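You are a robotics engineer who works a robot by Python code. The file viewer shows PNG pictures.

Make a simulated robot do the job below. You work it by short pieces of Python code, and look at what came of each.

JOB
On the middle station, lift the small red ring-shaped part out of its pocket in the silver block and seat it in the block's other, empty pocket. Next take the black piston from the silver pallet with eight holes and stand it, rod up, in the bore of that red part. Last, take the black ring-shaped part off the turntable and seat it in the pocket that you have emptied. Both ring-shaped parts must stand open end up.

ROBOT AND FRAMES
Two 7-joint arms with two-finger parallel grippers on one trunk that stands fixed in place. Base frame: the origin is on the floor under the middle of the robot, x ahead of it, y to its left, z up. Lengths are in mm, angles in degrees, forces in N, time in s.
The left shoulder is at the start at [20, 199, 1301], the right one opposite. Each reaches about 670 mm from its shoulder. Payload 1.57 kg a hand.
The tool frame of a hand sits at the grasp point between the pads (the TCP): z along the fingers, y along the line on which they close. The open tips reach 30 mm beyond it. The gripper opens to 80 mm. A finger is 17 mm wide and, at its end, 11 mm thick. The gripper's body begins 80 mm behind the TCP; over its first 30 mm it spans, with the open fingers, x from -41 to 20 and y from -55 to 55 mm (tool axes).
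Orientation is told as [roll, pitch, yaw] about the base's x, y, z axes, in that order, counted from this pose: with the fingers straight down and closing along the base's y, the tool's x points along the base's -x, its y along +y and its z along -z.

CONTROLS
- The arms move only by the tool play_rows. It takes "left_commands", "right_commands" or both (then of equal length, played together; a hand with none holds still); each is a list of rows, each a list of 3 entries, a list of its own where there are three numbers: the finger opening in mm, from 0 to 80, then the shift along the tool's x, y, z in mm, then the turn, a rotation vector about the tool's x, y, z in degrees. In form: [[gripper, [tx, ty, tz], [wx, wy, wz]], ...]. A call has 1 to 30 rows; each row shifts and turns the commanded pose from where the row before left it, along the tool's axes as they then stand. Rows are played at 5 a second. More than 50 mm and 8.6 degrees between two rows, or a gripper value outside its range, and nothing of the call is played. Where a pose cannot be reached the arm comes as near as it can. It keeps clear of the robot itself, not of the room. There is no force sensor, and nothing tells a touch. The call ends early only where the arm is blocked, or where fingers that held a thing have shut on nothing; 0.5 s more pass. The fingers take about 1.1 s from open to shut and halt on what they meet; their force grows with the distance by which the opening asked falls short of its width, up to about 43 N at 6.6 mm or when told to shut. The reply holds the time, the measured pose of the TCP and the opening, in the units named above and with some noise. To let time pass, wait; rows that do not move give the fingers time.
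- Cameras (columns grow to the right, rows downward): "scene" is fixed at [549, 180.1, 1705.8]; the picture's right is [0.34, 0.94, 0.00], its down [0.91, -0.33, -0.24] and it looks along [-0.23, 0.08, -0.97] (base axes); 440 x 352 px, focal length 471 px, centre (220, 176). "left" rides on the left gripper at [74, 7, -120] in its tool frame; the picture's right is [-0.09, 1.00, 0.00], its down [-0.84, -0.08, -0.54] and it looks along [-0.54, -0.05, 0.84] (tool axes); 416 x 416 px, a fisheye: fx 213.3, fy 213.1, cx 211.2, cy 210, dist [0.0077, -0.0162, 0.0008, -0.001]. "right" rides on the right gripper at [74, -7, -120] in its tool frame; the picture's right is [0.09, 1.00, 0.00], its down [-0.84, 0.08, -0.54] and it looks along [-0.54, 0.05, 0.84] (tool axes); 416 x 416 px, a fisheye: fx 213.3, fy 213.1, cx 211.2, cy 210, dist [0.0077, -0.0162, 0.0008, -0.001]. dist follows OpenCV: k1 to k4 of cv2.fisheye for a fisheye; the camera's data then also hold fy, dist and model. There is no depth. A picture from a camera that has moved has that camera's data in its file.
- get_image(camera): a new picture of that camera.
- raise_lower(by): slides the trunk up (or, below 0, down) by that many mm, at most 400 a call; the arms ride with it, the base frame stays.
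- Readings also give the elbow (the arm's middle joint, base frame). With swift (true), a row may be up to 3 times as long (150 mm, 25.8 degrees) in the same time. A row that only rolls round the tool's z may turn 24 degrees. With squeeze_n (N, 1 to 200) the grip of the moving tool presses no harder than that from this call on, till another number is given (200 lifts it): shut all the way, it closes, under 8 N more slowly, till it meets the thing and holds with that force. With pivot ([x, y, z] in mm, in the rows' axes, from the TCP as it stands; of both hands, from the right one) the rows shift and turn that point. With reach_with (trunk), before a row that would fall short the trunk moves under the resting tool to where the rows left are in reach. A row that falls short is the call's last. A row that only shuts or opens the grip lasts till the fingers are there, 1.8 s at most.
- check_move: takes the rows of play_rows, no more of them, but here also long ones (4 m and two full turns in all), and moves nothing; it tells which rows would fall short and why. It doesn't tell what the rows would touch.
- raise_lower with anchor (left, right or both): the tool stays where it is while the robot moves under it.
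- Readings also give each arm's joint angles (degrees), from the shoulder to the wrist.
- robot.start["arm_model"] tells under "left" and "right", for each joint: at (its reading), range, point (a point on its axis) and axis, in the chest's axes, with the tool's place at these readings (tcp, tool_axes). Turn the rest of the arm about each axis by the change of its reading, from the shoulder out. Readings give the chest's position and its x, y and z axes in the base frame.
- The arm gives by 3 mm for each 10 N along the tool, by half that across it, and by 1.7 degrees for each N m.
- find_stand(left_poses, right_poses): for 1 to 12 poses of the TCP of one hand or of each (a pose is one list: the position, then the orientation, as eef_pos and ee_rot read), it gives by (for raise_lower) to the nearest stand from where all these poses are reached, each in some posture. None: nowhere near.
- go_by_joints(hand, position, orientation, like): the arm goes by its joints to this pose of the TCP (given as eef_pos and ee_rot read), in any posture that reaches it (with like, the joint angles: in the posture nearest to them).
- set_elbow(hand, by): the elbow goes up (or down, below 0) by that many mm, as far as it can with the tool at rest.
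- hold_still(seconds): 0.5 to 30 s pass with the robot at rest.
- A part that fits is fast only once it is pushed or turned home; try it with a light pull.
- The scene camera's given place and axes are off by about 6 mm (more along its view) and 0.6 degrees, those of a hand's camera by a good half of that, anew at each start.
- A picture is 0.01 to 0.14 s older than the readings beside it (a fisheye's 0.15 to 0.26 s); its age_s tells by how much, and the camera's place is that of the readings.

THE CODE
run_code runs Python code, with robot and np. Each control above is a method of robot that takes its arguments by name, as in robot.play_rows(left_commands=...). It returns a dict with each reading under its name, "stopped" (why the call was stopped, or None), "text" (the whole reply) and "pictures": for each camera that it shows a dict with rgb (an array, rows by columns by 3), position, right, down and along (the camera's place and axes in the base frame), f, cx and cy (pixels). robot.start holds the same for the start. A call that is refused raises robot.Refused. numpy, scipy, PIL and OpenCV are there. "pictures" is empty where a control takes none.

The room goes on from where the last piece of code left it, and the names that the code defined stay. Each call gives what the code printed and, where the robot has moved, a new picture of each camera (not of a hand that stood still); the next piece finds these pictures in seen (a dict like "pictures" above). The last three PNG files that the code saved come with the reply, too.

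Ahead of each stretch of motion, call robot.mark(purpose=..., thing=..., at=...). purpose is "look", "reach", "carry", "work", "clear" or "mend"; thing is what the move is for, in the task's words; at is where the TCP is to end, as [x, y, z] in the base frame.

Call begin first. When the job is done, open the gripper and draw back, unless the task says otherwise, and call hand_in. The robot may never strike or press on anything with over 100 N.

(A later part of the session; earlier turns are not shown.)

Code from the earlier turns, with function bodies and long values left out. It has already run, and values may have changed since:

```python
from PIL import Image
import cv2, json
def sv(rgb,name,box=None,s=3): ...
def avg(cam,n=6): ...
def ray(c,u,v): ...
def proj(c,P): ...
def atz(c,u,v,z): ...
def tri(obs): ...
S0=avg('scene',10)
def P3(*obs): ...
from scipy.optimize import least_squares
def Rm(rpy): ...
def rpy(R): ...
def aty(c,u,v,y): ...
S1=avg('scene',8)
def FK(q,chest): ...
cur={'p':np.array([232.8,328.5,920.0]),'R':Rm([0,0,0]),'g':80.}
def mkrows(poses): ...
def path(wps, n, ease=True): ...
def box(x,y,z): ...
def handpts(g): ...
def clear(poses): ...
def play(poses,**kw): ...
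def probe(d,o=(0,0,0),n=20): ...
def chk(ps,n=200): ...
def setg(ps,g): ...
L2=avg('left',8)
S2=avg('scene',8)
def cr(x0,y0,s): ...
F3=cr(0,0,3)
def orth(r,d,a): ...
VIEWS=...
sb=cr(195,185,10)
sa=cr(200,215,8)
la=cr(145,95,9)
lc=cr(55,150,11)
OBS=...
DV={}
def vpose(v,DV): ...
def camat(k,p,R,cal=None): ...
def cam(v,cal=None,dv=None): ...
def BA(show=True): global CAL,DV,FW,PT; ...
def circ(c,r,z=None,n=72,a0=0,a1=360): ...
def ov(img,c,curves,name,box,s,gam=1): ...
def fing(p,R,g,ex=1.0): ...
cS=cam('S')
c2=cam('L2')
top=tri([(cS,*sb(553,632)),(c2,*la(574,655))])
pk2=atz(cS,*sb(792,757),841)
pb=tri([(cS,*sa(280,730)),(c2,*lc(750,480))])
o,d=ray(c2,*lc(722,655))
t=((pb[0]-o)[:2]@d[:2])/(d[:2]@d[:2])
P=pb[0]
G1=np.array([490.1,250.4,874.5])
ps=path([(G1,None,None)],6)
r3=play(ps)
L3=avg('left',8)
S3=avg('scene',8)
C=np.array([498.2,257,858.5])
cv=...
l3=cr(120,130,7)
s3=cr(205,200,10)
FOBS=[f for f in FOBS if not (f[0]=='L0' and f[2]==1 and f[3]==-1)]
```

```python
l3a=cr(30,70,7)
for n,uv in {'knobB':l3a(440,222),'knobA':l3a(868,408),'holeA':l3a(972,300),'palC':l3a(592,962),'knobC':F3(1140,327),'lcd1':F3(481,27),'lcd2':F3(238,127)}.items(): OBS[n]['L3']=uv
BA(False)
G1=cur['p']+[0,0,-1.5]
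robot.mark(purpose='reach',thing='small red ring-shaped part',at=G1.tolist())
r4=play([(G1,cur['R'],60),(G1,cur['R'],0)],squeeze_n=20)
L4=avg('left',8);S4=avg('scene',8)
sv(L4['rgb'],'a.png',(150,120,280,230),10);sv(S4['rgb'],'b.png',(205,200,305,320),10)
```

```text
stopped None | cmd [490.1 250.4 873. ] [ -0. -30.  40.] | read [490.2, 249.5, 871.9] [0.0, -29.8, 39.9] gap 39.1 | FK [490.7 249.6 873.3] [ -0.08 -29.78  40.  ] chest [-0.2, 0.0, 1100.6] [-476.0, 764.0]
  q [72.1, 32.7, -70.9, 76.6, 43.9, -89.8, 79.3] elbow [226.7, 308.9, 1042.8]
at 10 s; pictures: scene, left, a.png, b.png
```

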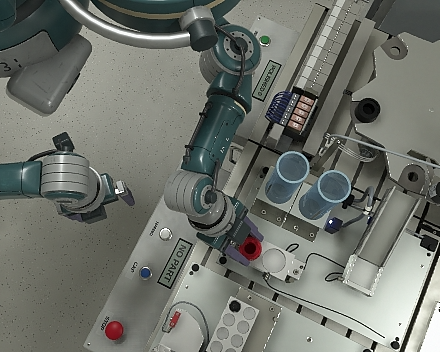

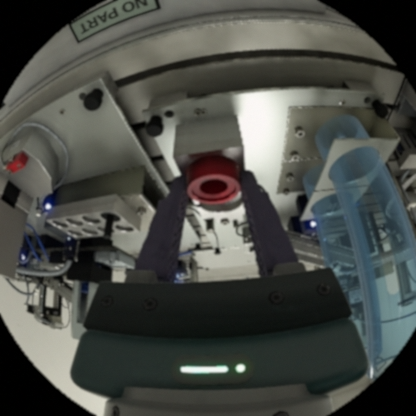

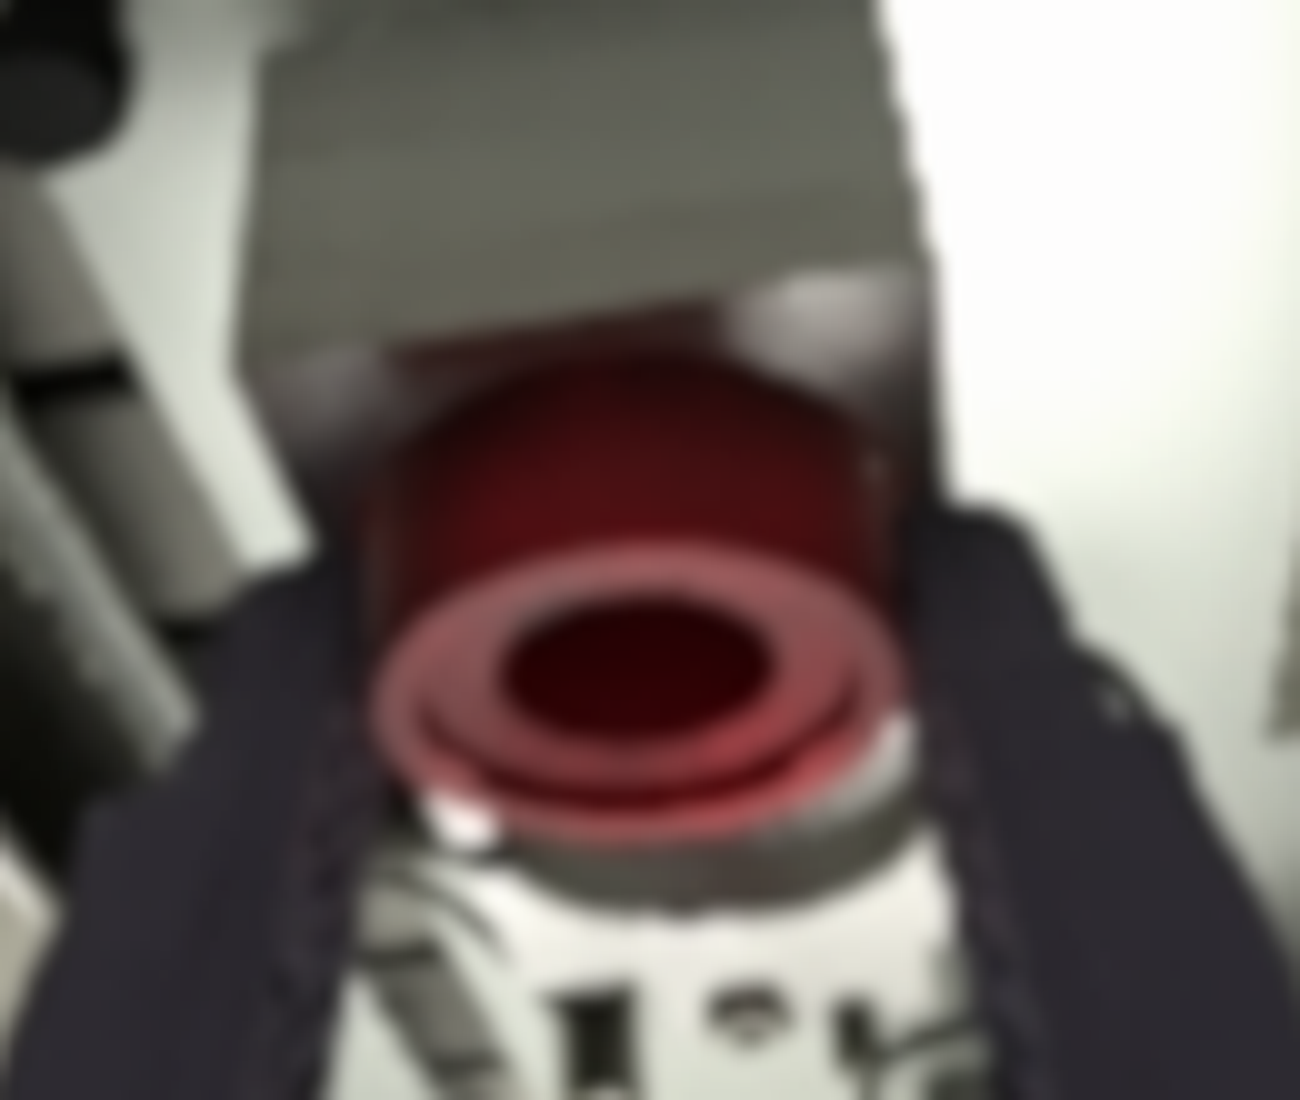

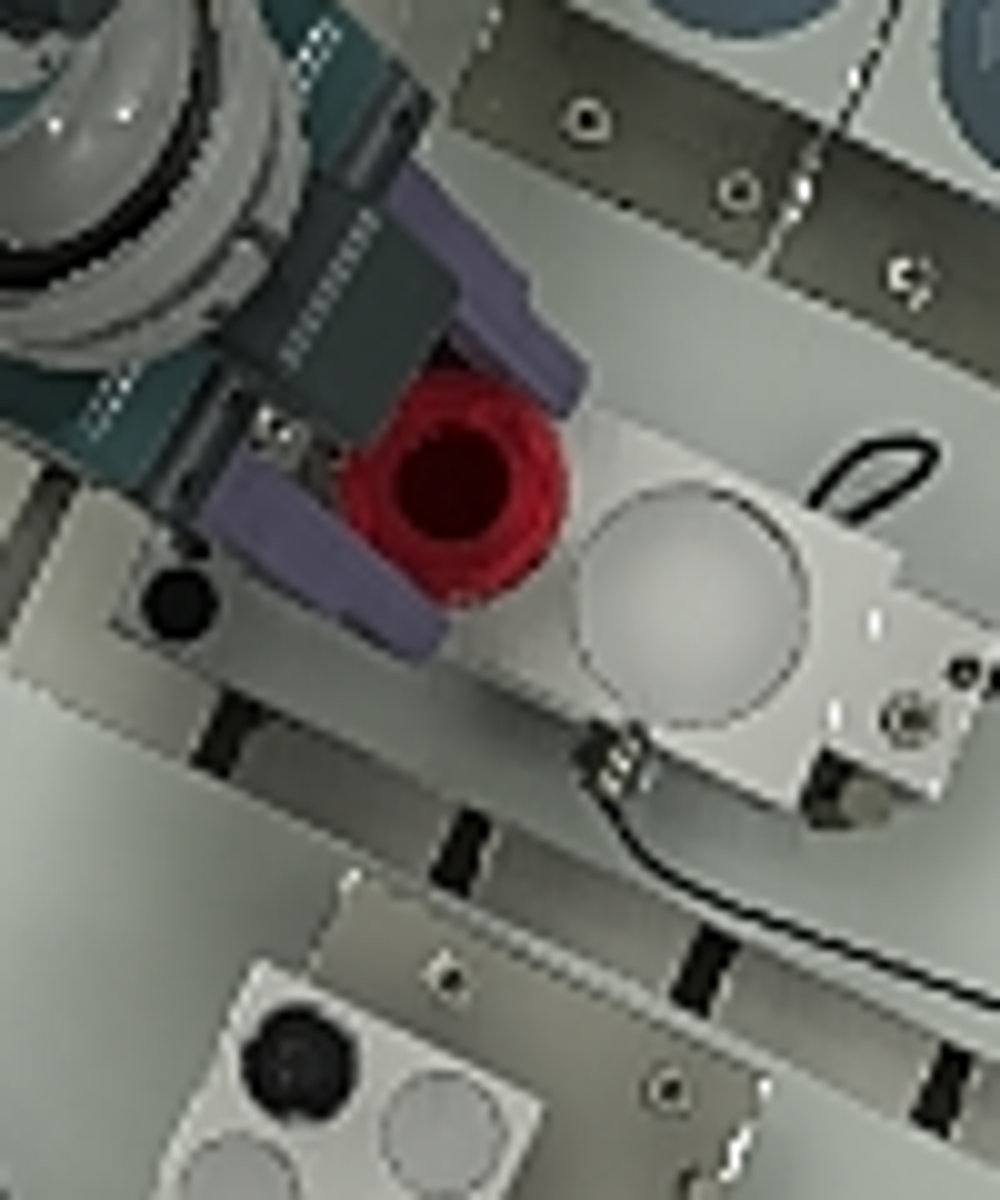

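```python
from scipy.ndimage import map_coordinates, gaussian_filter1d
def fitc(img,c,ctr,r,z,mode='up',ch=None,w=2.5,arcs=((0,360),),fixr=False,it=3):
    g=np.asarray(img,float); g=g.mean(2) if ch is None else g@np.array(ch,float)
    ctr=np.array(ctr[:2],float)
    for _ in range(it):
        pts=[]
        for a0,a1 in arcs:
            for a in np.radians(np.arange(a0,a1,5)):
                rr=np.linspace(r-w,r+w,61);X=np.c_[ctr[0]+rr*np.cos(a),ctr[1]+rr*np.sin(a),np.full(61,z)]
                uv=proj(c,X);v=map_coordinates(g,[uv[:,1],uv[:,0]],order=3,mode='nearest')
                s=-gaussian_filter1d(v,2) if mode=='dark' else gaussian_filter1d(v,2,order=1,mode='nearest')*(1 if mode=='up' else -1)
                i=np.argmax(s)
                if 2<i<58: pts.append(X[i,:2])
        pts=np.array(pts)
        f=lambda x:np.linalg.norm(pts-x[:2],axis=1)-(r if fixr else x[2])
        s=least_squares(f,[*ctr,r],loss='soft_l1',f_scale=.3);ctr=s.x[:2];r=r if fixr else s.x[2]
    return np.r_[ctr,z].round(2),round(r,2),round(float(np.std(f(s.x))),2),len(pts)
cS=cam('S');print({k:PT[k].round(1) for k in ['blkL','blkR','bore','palC']},DV['L3'].round(2))
ZB=840.0;ZBORE=854.3
Sall=(S0['rgb']+S1['rgb']+S2['rgb'])/3
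b0=fitc(Sall,cS,(497.7,256.6),10,ZBORE,'up',ch=[1,0,0]);print('bore before',b0)
b4=fitc(S4['rgb'],cS,(497.7,256.6),10,ZBORE,'up',ch=[1,0,0]);print('bore now',b4)
k2=fitc(Sall,cS,(532.3,291.3),21,ZB-1,'dark');print('pocket2',k2)
for v,L in (('L2',L2),('L3',L3)):
    print(v,'pocket2',fitc(L['rgb'],cam(v),k2[0],21.2,ZB,'up',arcs=((-15,110),),w=4,fixr=True),'bore',fitc(L['rgb'],cam(v),b0[0],10,ZBORE,'up',ch=[1,0,0]))
print('sensor cable exit',tri([(cS,*s3(597,795)),(cam('L2'),*la(315,828))]))
print('sensor top',tri([(cS,*s3(622,765)),(cam('L2'),*la(400,822))]))
```

```text
{'blkL': array([462.6, 256.7, 839.6]), 'blkR': array([497.4, 220.9, 840.3]), 'bore': array([497.6, 256.6, 854.2]), 'palC': array([564.5, 196.9, 859. ])} [ 0.12  0.48  0.42  0.   -0.05 -0.01]
bore before (array([497.62, 256.9 , 854.3 ]), np.float64(10.47), 0.17, 72)
bore now (array([498.07, 256.6 , 854.3 ]), np.float64(10.32), 0.59, 72)
pocket2 (array([531.88, 290.78, 839.  ]), np.float64(20.95), 0.43, 68)
L2 pocket2 (array([532.58, 291.64, 840.  ]), 21.2, 0.76, 25) bore (array([498.06, 256.98, 854.3 ]), np.float64(10.06), 0.2, 72)
L3 pocket2 (array([532.82, 291.53, 840.  ]), 21.2, 0.93, 25) bore (array([497.85, 256.64, 854.3 ]), np.float64(10.3), 0.13, 72)
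sensor cable exit (array([558.6, 260.9, 842.6]), [2.4, 2.4])
sensor top (array([554.4, 269.1, 841. ]), [0.3, 0.3])
at 10 s; pictures: none, as the robot has not moved
```

```python
G1=cur['p'].copy();D=np.array([34.3,34.4,0])
ps=path([(G1+[0,0,11],None,None),(G1+D*.15+[0,0,19],None,None),(G1+D*.85+[0,0,19],None,None),(G1+D+[0,0,9.5],None,None)],10)
print(chk(ps),clear(ps))
robot.mark(purpose='carry',thing='small red ring-shaped part',at=(G1+D).tolist())
r5=play(ps)
L5=avg('left',8);S5=avg('scene',8)
VIEWS['L5']=('L',)+FK(r5['left_joint angles'],[0,0,1101])
b5=fitc(S5['rgb'],cS,(532.2,291.1),10.4,ZBORE+9.5,'up',ch=[1,0,0]);print('bore now',b5)
K2=np.array([532.2,291.1,ZB]);K1=np.array([497.7,256.7,ZB])
cv=[circ(K2,21.2),circ(K1,21.2),circ(K1,21.2,ZB-5),circ(b5[0],10.4)]
ov(L5['rgb'],cam('L5'),cv,'a.png',(140,70,290,230),8);ov(S5['rgb'],cS,cv,'b.png',(215,210,315,320),10)
print(cv2.phaseCorrelate(L4['rgb'][176:202,192:236,0],L5['rgb'][176:202,192:236,0]))
```

```text
every row is in reach 37.5
stopped None | cmd [524.4 284.8 882.5] [ -0. -30.  40.] | read [524.7, 284.8, 881.9] [0.2, -30.1, 39.8] gap 38.8 | FK [524.4 283.9 883. ] [  0.18 -30.05  39.9 ] chest [-0.2, 0.0, 1100.6] [-476.0, 764.0]
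  q [75.5, 29.1, -69.4, 59.1, 44.5, -83.0, 67.5] elbow [234.5, 293.0, 1054.3]
bore now (array([533.24, 291.11, 863.8 ]), np.float64(9.77), 0.78, 72)
((0.22018511434950128, 0.6022016257664777), 0.9762498660674007)
at 13 s; pictures: scene, left, a.png, b.png
```

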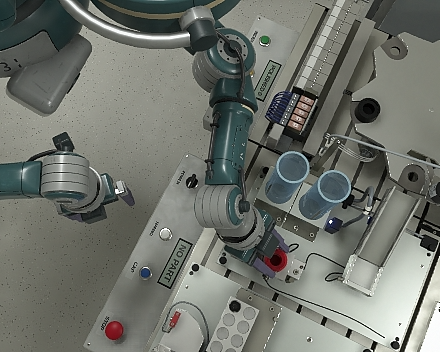

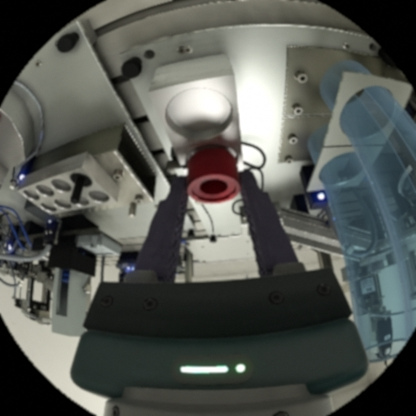

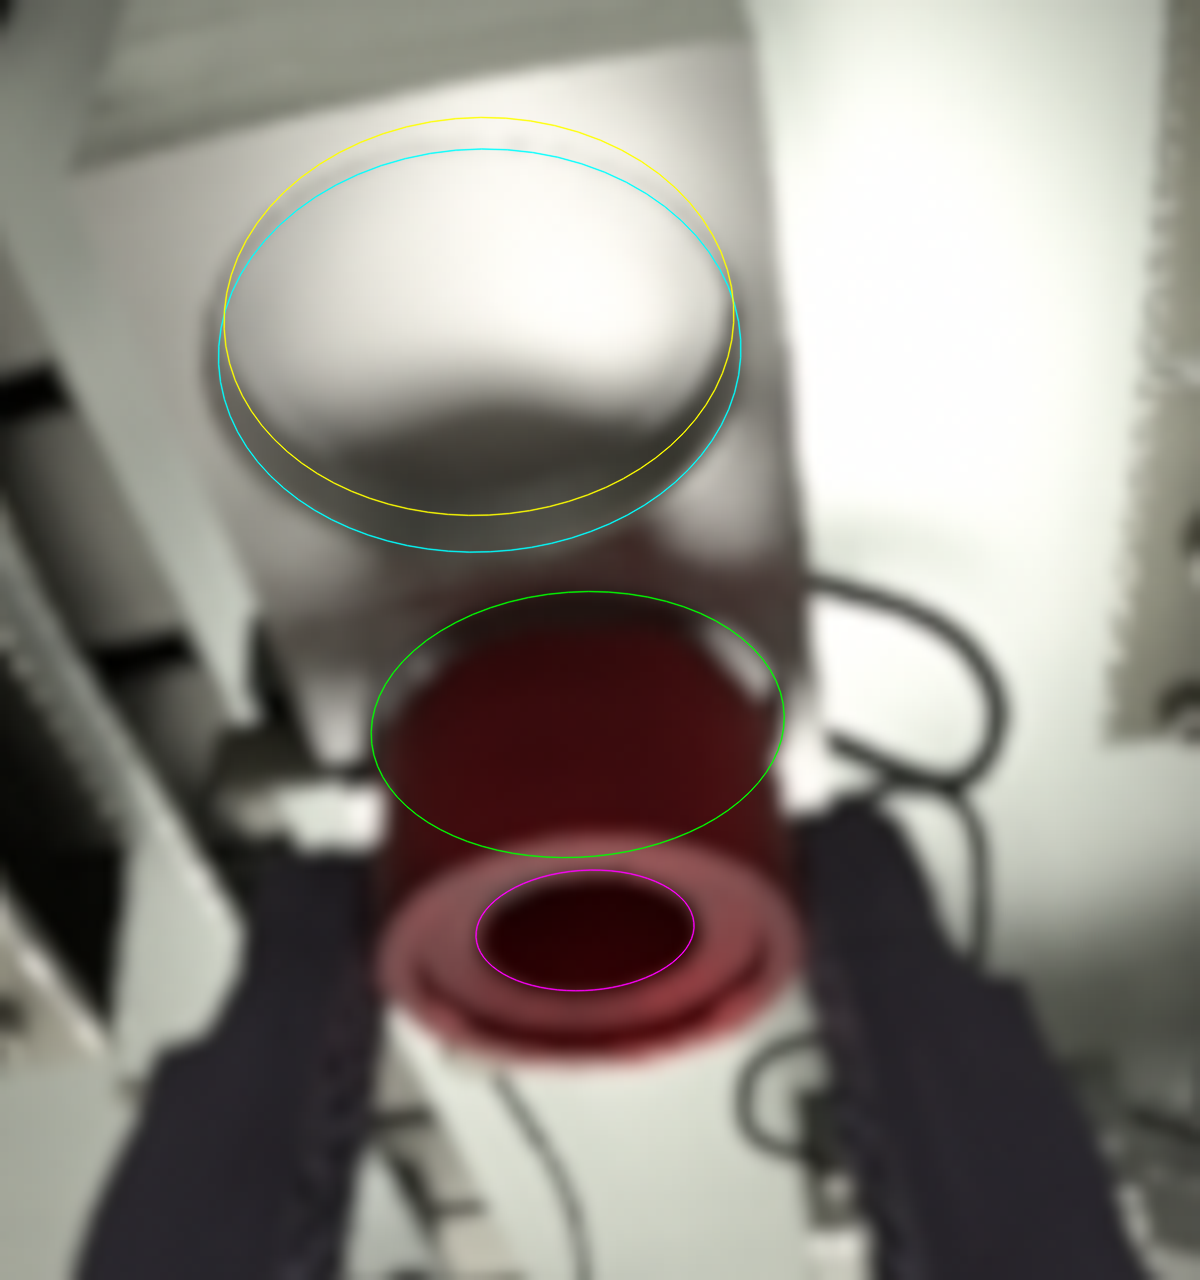

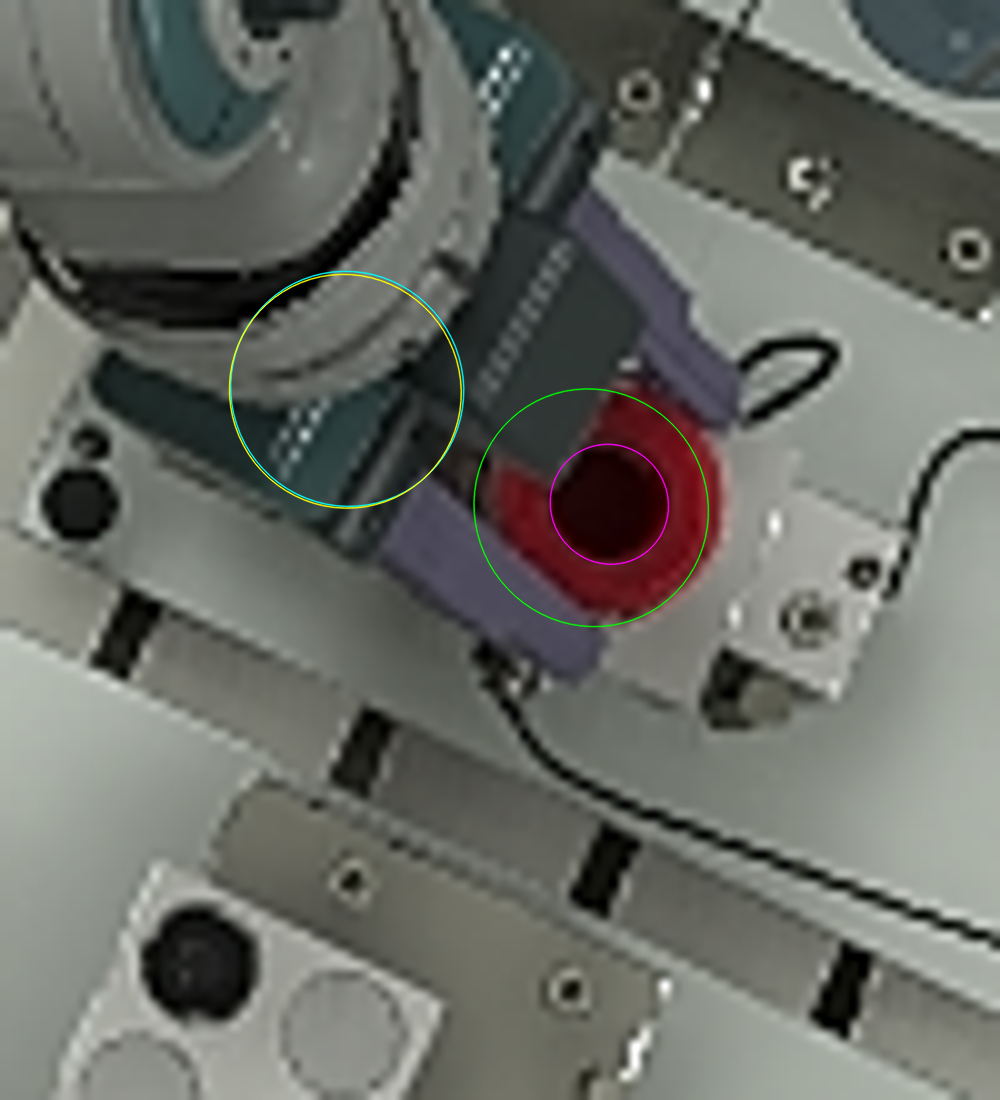

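```python
for S,z,c in ((S4,ZBORE,(497.8,256.8)),(S5,ZBORE+9.5,(532.2,291.1))):
    print(fitc(S['rgb'],cS,c,10.45,z,'up',ch=[1,0,0],arcs=((-80,160),),fixr=True))
print(fitc(Sall,cS,(497.8,256.8),10.45,ZBORE,'up',ch=[1,0,0],arcs=((-80,160),),fixr=True))
def marks(img,v,name,box=(0,0,416,300),s=3,gam=1):
    cs=[circ(PT[n],1.2,n=12) for n in PT if (PT[n]-cam(v)['position'])@cam(v)['along']>20]
    ov(img,cam(v),cs,name,box,s,gam)
marks(L5['rgb'],'L5','a.png',(40,20,220,220),6)
marks(L5['rgb'],'L5','b.png',(210,20,390,200),6)
sv(255*(L5['rgb']/255)**.5,'c.png',(170,125,260,215),12)
```

```text
(array([497.82, 256.49, 854.3 ]), 10.45, 0.13, 48)
(array([532.27, 291.43, 863.8 ]), 10.45, 0.66, 48)
(array([497.61, 256.85, 854.3 ]), 10.45, 0.15, 48)
at 13 s; pictures: a.png, b.png, c.png
```

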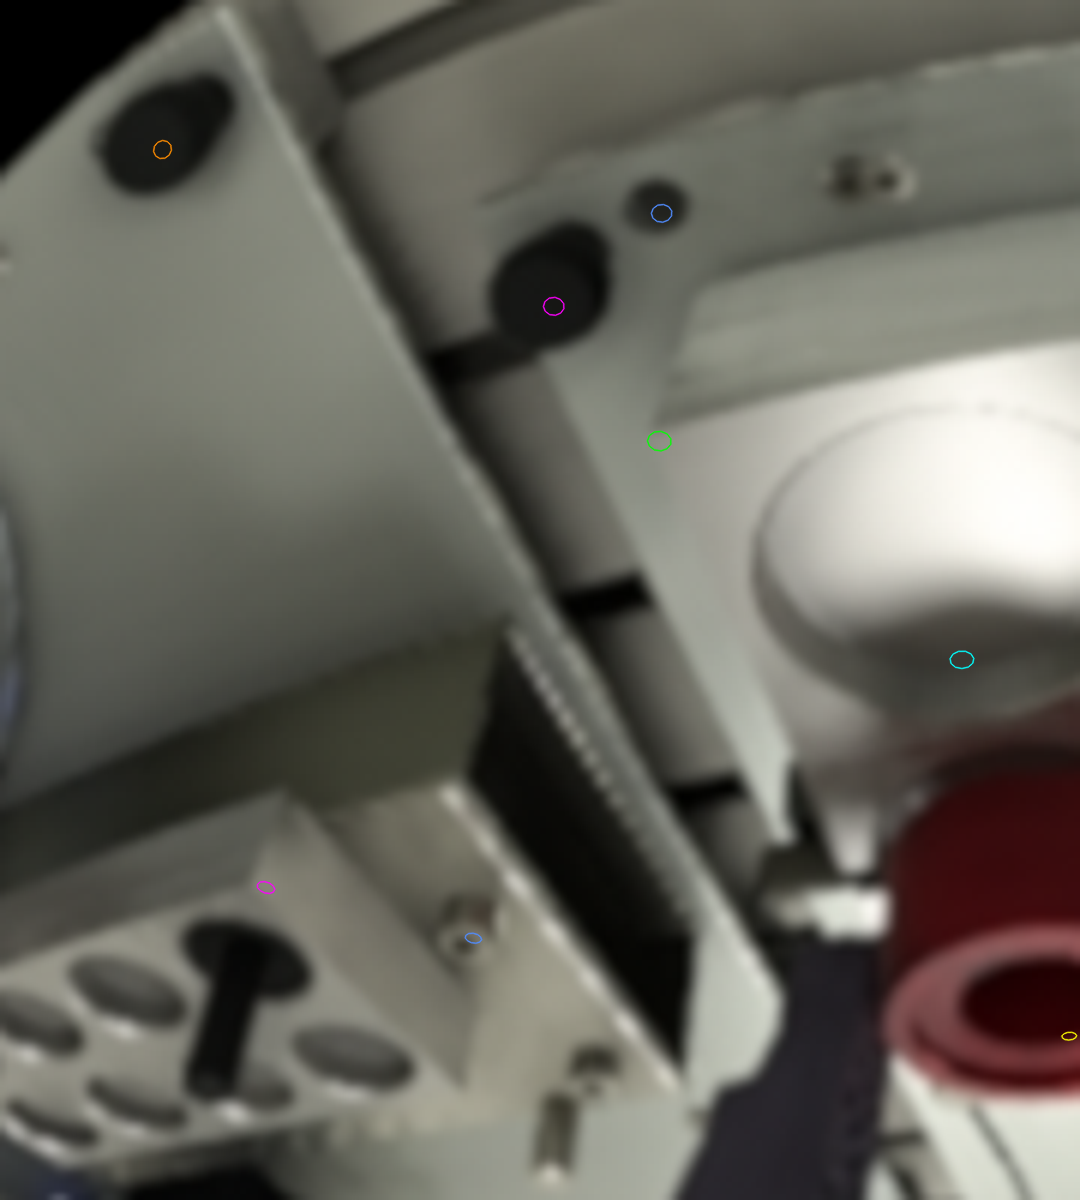

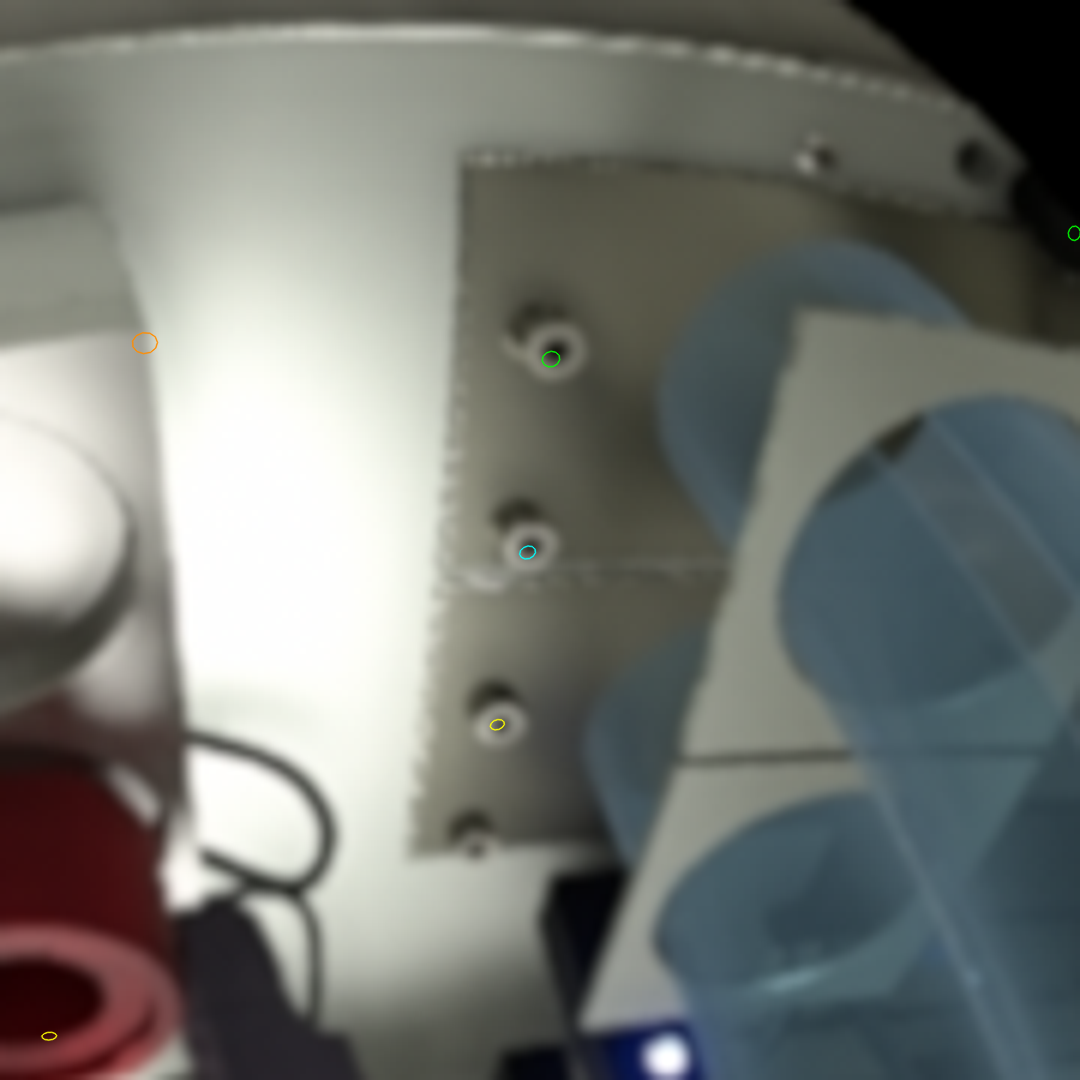

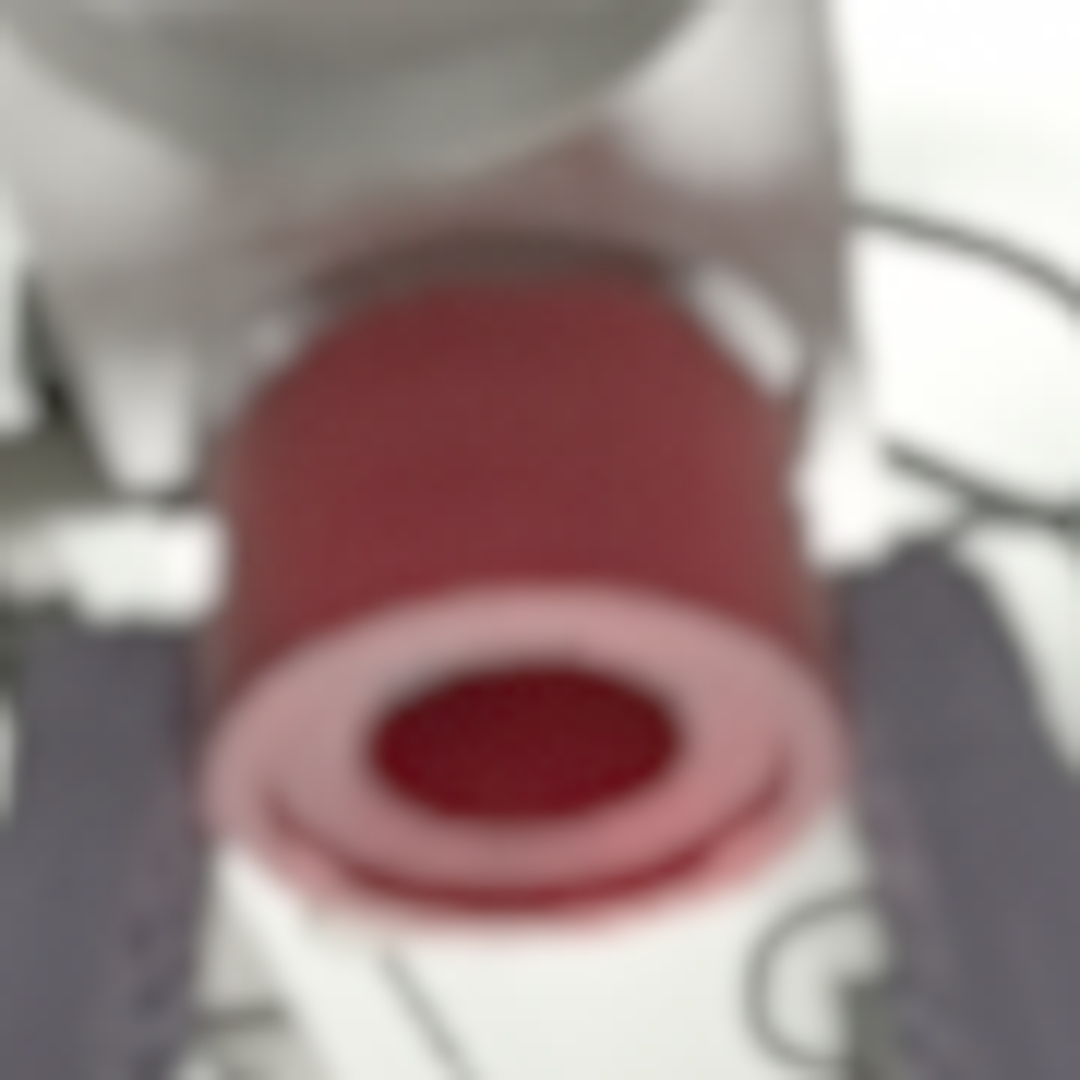

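```python
a5=cr(40,20,6);b5_=cr(210,20,6)
for n,uv in {'knobB':a5(157,143),'knobA':a5(546,299),'holeA':a5(657,207),'blkR':a5(652,432),'palC':a5(255,884),'palscr':a5(466,939),'blkL':b5_(146,331),'scr1':b5_(554,351),'scr2':b5_(531,546),'scr3':b5_(499,723)}.items(): OBS[n]['L5']=uv
BA();cS=cam('S')
ZB=(PT['blkL'][2]+PT['blkR'][2])/2;ZBORE=PT['bore'][2]
k2=fitc(Sall,cS,(532.3,291.3),21,ZB-1,'dark');print('pocket2',k2,ZB,ZBORE)
print('scene bore',fitc(S5['rgb'],cS,(532.2,291.1),10.45,ZBORE+10,'up',ch=[1,0,0],arcs=((-60,140),),fixr=True))
for dz in (9.5,10,10.5): print('hand bore',fitc(L5['rgb'],cam('L5'),(532.2,291.1),10.3,ZBORE+dz,'up',ch=[1,0,0]))
print('pocket1',fitc(L5['rgb'],cam('L5'),(497.7,256.7),21.3,ZB,'dark',arcs=((130,320),)))
```

```text
cost 37.211097832988955 {'L': array([-1.65, -1.47, -2.98, -0.17, -0.05,  0.15]), 'R': array([-2.27, -2.7 , -0.85, -0.06,  0.1 ,  0.15]), 'S': array([-0.66, -4.76, -3.94, -0.3 ,  0.27, -0.76])} [ 7.65 29.98  1.25]
{'L0': array([ 0.01,  0.33,  0.07,  0.05, -0.03, -0.  ]), 'L1': array([ 0.36, -0.28, -0.01, -0.02, -0.03, -0.01]), 'R0': array([ 0.14,  0.1 ,  0.07,  0.05, -0.01, -0.01]), 'R1': array([-0.07, -0.18, -0.04, -0.02,  0.01,  0.01]), 'L2': array([-1.79, -0.79, -0.33, -0.04,  0.11,  0.01]), 'L3': array([-0.24,  0.15,  0.67, -0.  , -0.04, -0.  ]), 'L5': array([ 0.47,  0.5 , -0.22,  0.  ,  0.  , -0.  ])}
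{'scr1': [439.2, 308.0, 813.1], 'scr2': [461.7, 330.4, 813.7], 'scr3': [487.3, 355.3, 813.5], 'knobA': [499.5, 204.3, 818.1], 'holeA': [488.7, 210.6, 806.5], 'blkL': [462.1, 256.4, 840.0], 'blkR': [496.8, 220.5, 840.8], 'bore': [497.2, 256.3, 854.6], 'extscr': [563.0, 319.8, 844.0], 'palC': [563.7, 196.4, 859.4], 'palscr': [577.6, 226.2, 849.0], 'knobB': [495.3, 152.1, 817.2], 'knobC': [363.6, 339.6, 816.4], 'bluebtn': [463.6, 47.5, 703.0], 'blue2': [169.5, 342.7, 703.1], 'yellow': [106.3, 405.9, 705.0], 'green': [41.7, 471.3, 699.0], 'tube1': [413.6, 344.9, 1010.7], 'tube2': [461.1, 392.1, 1011.7], 'black': [340.4, 532.5, 923.3], 'pscr1': [178.9, 281.8, 696.9], 'pscr2': [251.2, 208.6, 698.2], 'lcd1': [438.7, 159.2, 701.1], 'lcd2': [511.9, 86.2, 695.7]}
[('fing', 'L2L2(1, 1)', [-0.6, -0.9]), ('fing', 'SL2(-1, -1)', [-1.1, -0.9]), ('fing', 'SL0(1, 1)', [-0.0, 1.0])]
pocket2 (array([531.43, 290.33, 839.4 ]), np.float64(20.92), 0.43, 68) 840.4035310703932 854.5515498010817
scene bore (array([531.71, 290.98, 864.55]), 10.45, 0.46, 40)
hand bore (array([533.52, 291.93, 864.05]), np.float64(10.38), 0.17, 72)
hand bore (array([532.91, 291.46, 864.55]), np.float64(10.32), 0.17, 72)
hand bore (array([532.31, 290.99, 865.05]), np.float64(10.26), 0.17, 72)
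pocket1 (array([497.59, 256.71, 840.4 ]), np.float64(21.26), 0.35, 38)
at 13 s; pictures: none, as the robot has not moved
```

```python
p=cur['p'].copy();T=p+[-0.3,-0.4,-10.3]
ps=path([(p+[-0.3,-0.4,-3],None,None),(T,None,None)],5)
robot.mark(purpose='carry',thing='small red ring-shaped part',at=T.tolist())
r6=play(ps)
L6=avg('left',8);S6=avg('scene',8)
VIEWS['L6']=('L',)+FK(r6['left_joint angles'],[0,0,1101]);DV['L6']=DV['L5'].copy()
print('scene bore',fitc(S6['rgb'],cS,(531.5,290.5),10.45,ZBORE,'up',ch=[1,0,0],arcs=((-60,140),),fixr=True))
print('hand bore',fitc(L6['rgb'],cam('L6'),(531.5,290.5),10.3,ZBORE,'up',ch=[1,0,0]))
print(cv2.phaseCorrelate(L5['rgb'][176:202,192:236,0],L6['rgb'][176:202,192:236,0]))
K2=np.array([531.5,290.5,ZB]);K1=np.array([497.4,256.5,ZB])
cv=[circ(K2,21.2),circ(K1,21.2),circ(K2,10.4,ZBORE)]
ov(L6['rgb'],cam('L6'),cv,'a.png',(140,70,290,230),8,.6);ov(S6['rgb'],cS,cv,'b.png',(215,210,315,320),10)
```

```text
stopped None | cmd [524.1 284.4 872.2] [ -0. -30.  40.] | read [525.2, 284.8, 872.1] [0.2, -30.1, 39.8] gap 39.1 | FK [524.1 284.7 872.7] [  0.33 -30.07  39.85] chest [-0.2, 0.0, 1100.6] [-476.0, 764.0]
  q [74.3, 28.9, -69.6, 58.5, 43.9, -81.7, 67.8] elbow [237.6, 293.3, 1050.6]
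scene bore (array([531.41, 291.04, 854.55]), 10.45, 0.15, 40)
hand bore (array([532.29, 292.03, 854.55]), np.float64(10.3), 0.18, 72)
((0.9920040928844109, 0.3932262612388371), 0.7707453518802837)
at 14 s; pictures: scene, left, a.png, b.png
```

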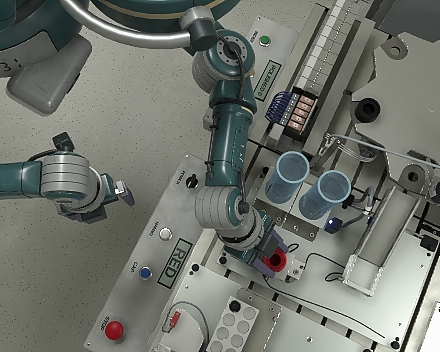

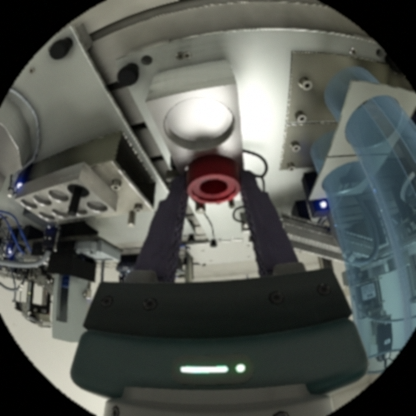

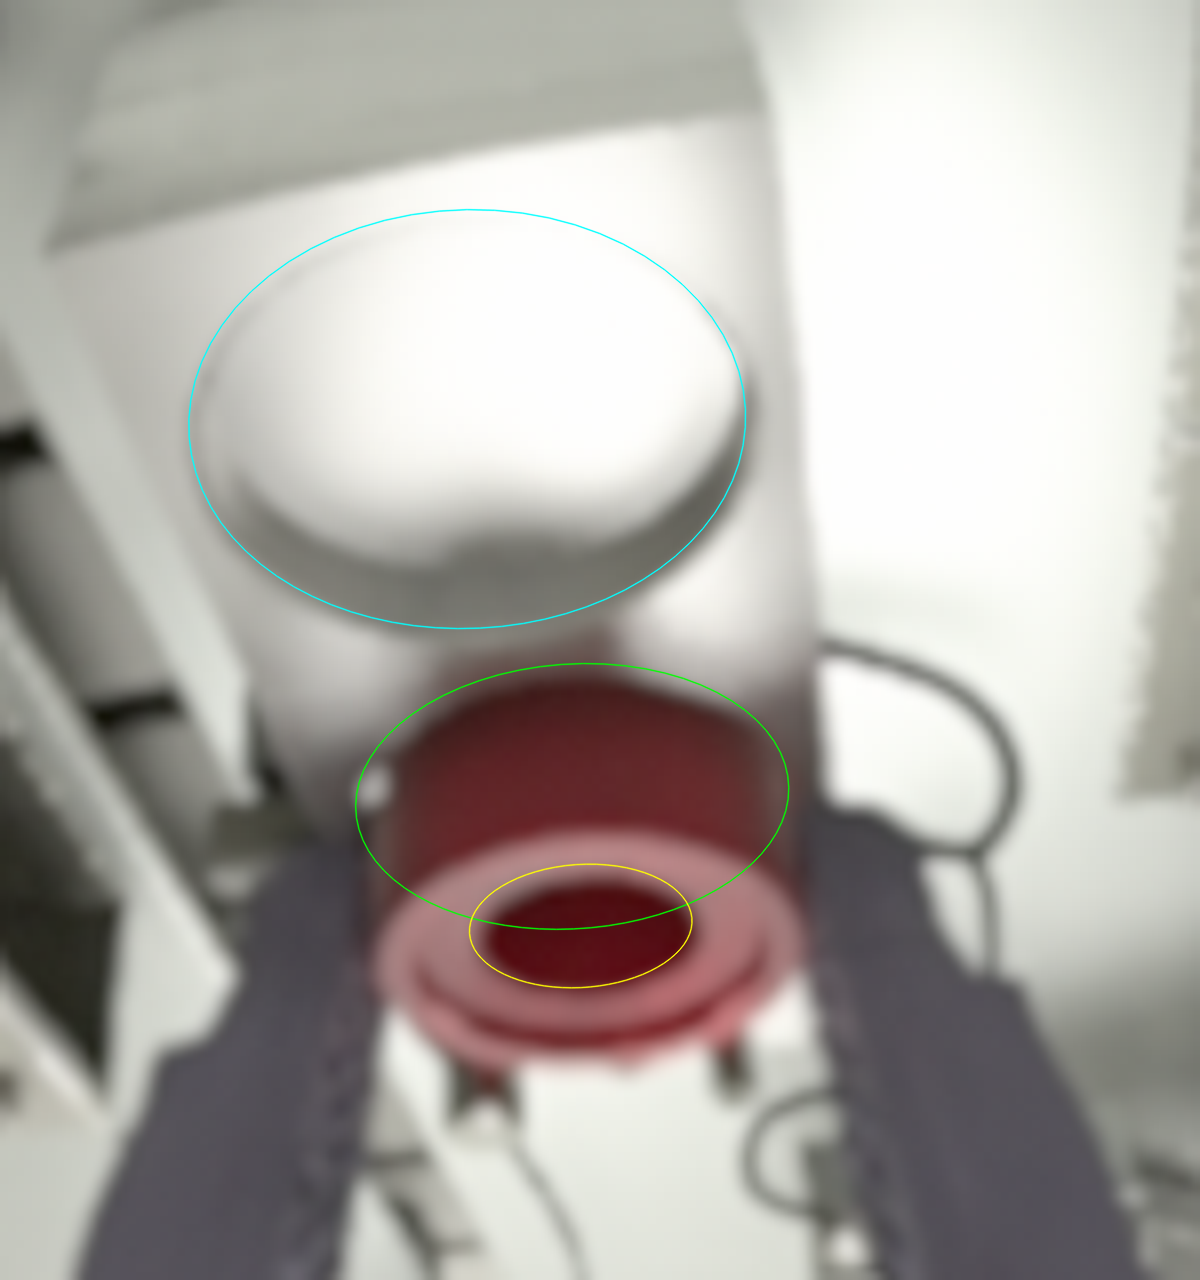

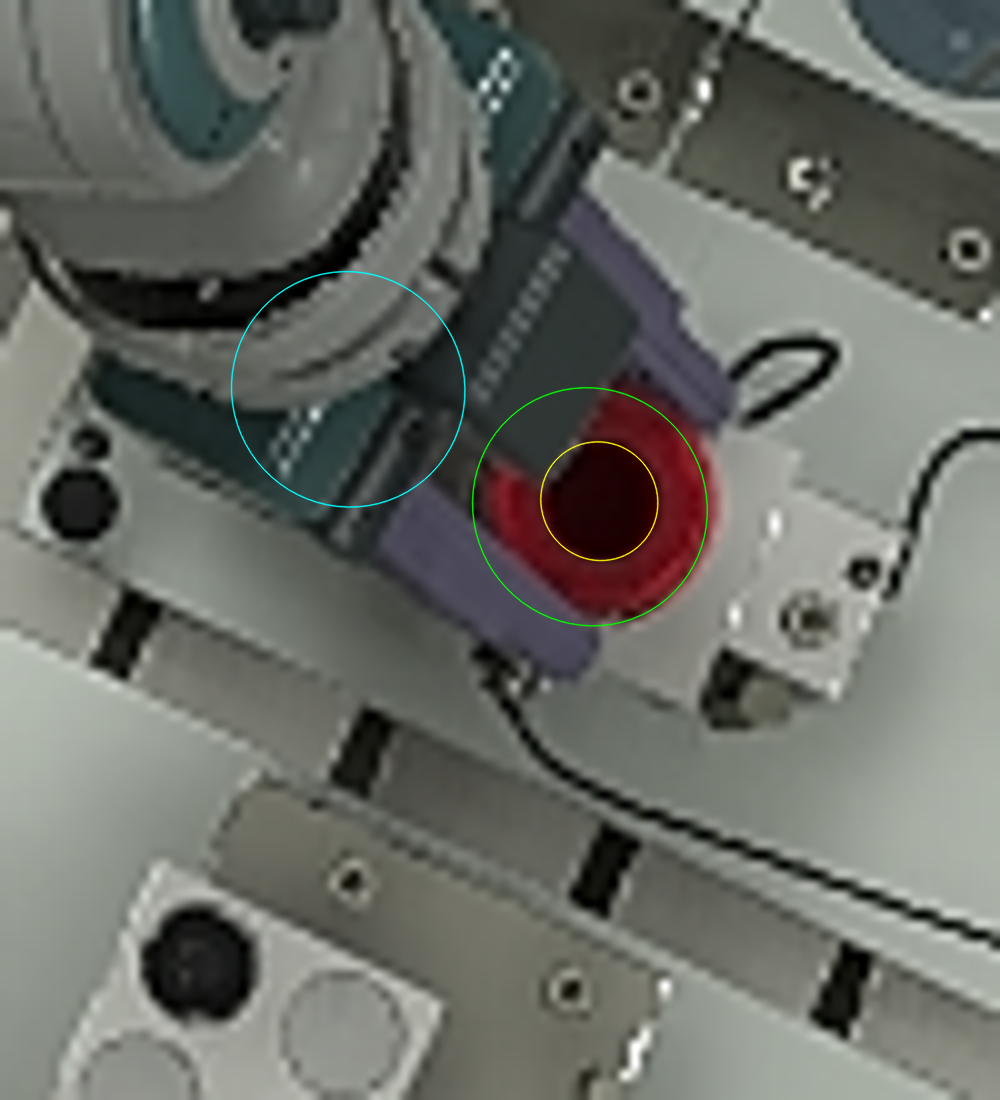

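```python
pf=fitc(Sall,cS,(582.7,196.8),10,859,'up');print('piston head scene',pf)
P=pf[0]
def onaxis(c,uv,P):
    o,d=ray(c,*uv);t=((P-o)[:2]@d[:2])/(d[:2]@d[:2]);return (o+t*d).round(1)
print('head',onaxis(cam('L2'),lc(750,480),P),onaxis(cam('L3'),l3a(564,1013),P),onaxis(cam('L5'),a5(247,958),P))
print('rodtop',onaxis(cam('L2'),lc(722,652),P),onaxis(cam('L3'),l3a(545,1143),P),onaxis(cam('L5'),a5(207,1085),P))
H2=fitc(Sall,cS,atz(cS,*sa(394,788),859),11,859,'dark');print('empty hole',H2)
cv=[circ(P,10),circ(P,3.6,880),circ(P,3.6),circ(H2[0],11.2,859.4),circ(H2[0],11.2,856.4)]
ov(L5['rgb'],cam('L5'),cv,'a.png',(55,160,125,220),16,.7)
R36=Rm([0,-36,16]);u=np.array([np.cos(np.radians(16)),np.sin(np.radians(16)),0])
GP=np.array([P[0],P[1],899.5])-13*u
p=cur['p'].copy()
ps=setg(path([(p+[-2,-2,24],None,None),(p+[12,-24,48],[0,-32,32],None),(GP+[-10,12,27],[0,-35.5,18],None),(GP+[-3,-1,14],[0,-36,16],None)],13),52)
print(GP,chk(ps+[(GP,R36,52)]),clear(ps))
for q,R,g in ps: print((q+R@[7.65,0,30]).round(0),end=' ')
```

```text
piston head scene (array([582.77, 196.71, 859.  ]), np.float64(9.97), 0.63, 72)
head [582.7 196.9 858.2] [582.8 196.7 858.4] [582.8 196.7 858.3]
rodtop [582.7 197.1 878.4] [582.7 197.  877.4] [582.7 196.2 878.1]
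empty hole (array([601.84, 216.02, 859.  ]), np.float64(9.84), 0.21, 72)
[570.27359795 193.12671437 899.5       ] every row is in reach 37.0
[529. 290. 849.] [529. 289. 858.] [529. 288. 867.] [532. 283. 877.] [539. 273. 887.] [546. 263. 891.] [552. 250. 894.] [558. 237. 896.] [564. 224. 897.] [569. 213. 898.] [573. 205. 896.] [576. 199. 890.] [578. 195. 885.]
at 14 s; pictures: scene, a.png
```

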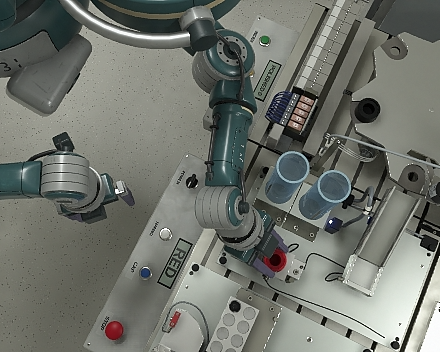

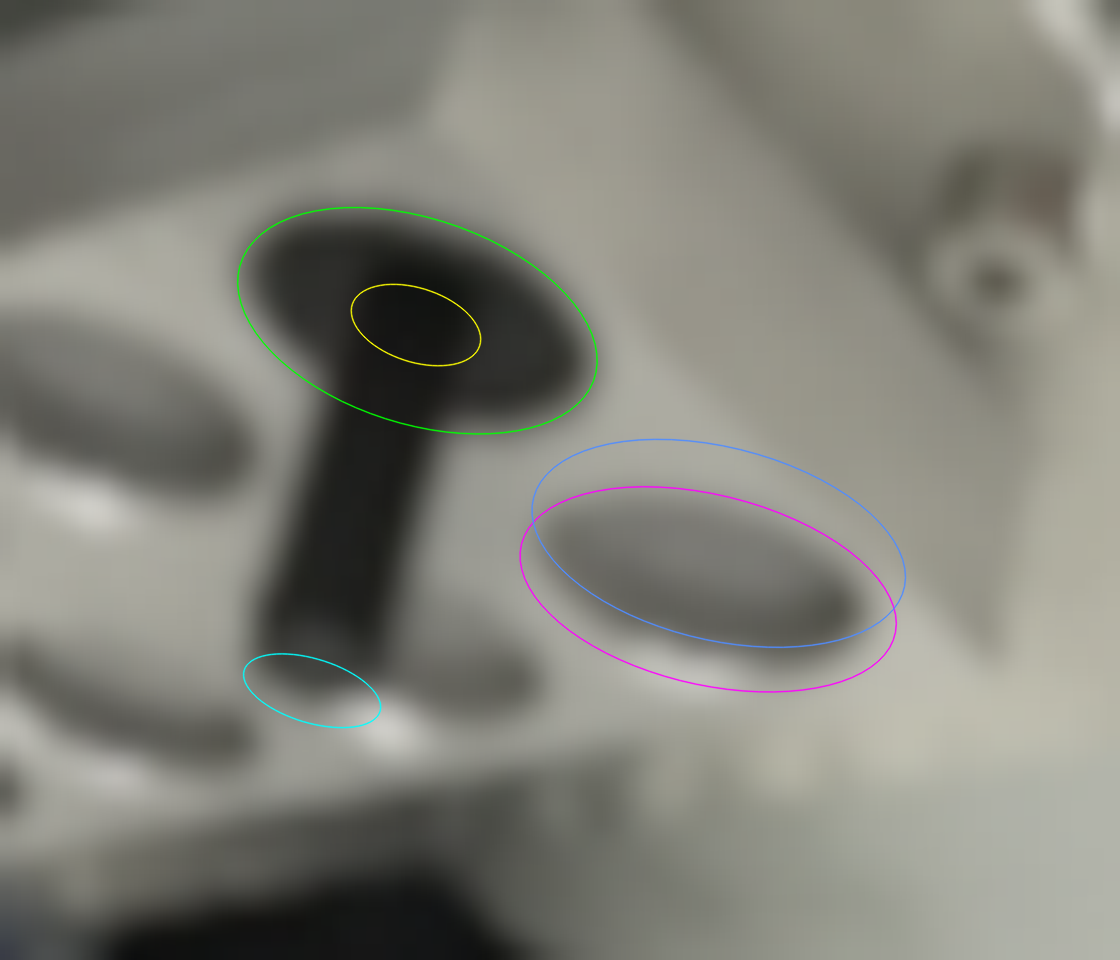

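```python
GP=np.array([P[0],P[1],898.1])-13*u
ps=path([(p+[-2,-2,24],None,None),(p+[12,-24,46],[0,-32,32],None),(GP+[-10,12,25],[0,-35.5,18],None),(GP+[-2,-0.6,13],[0,-36,16],None)],13)
ps=[(q,R,52 if i<4 else 26) for i,(q,R,g) in enumerate(ps)]
t=chk(ps+[(GP,R36,26)]);print(t)
assert 'every row' in t
robot.mark(purpose='clear',thing='small red ring-shaped part',at=cur['p'].tolist())
play([(cur['p'],cur['R'],52)])
robot.mark(purpose='reach',thing='black piston',at=GP.tolist())
r7=play(ps)
L7=avg('left',8);S7=avg('scene',8)
VIEWS['L7']=('L',)+FK(r7['left_joint angles'],[0,0,1101])
print('scene bore',fitc(S7['rgb'],cS,(531.5,290.5),10.45,ZBORE,'up',ch=[1,0,0]))
cv=[circ(P,9.5,858.3),circ(P,3.5,878.3),circ(P,3.5,858.3),circ(K2,10.4,ZBORE),circ(K2,20,ZBORE+3)]+fing(*vpose('L7',DV),26)
ov(L7['rgb'],cam('L7'),cv,'a.png',(160,120,270,230),10,.7);ov(S7['rgb'],cS,cv,'b.png',(195,225,305,335),10)
marks(L7['rgb'],'L7','c.png')
```

```text
every row is in reach
stopped None | cmd [524.1 284.4 872.2] [ -0. -30.  40.] | read [525.4, 284.7, 870.6] [0.2, -30.1, 39.8] gap 52.2 | FK [524.1 284.  872.1] [  0.22 -30.05  39.85] chest [-0.2, -0.1, 1100.6] [-476.0, 764.0]
  q [74.2, 28.9, -69.6, 58.6, 43.9, -81.6, 67.9] elbow [233.3, 293.3, 1048.3]
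stopped None | cmd [568.3 192.5 911.1] [ -0. -36.  16.] | read [567.3, 191.8, 911.1] [0.2, -36.1, 15.8] gap 26.1 | FK [568.2 191.5 911. ] [  0.29 -36.08  15.75] chest [-0.2, 0.0, 1101.0] [-476.0, 764.0]
  q [79.0, 19.6, -71.2, 55.2, 45.0, -72.8, 51.6] elbow [249.2, 255.1, 1065.7]
scene bore (array([531.37, 290.24, 854.55]), np.float64(10.53), 0.14, 72)
at 18 s; pictures: scene, left, a.png, b.png, c.png
```

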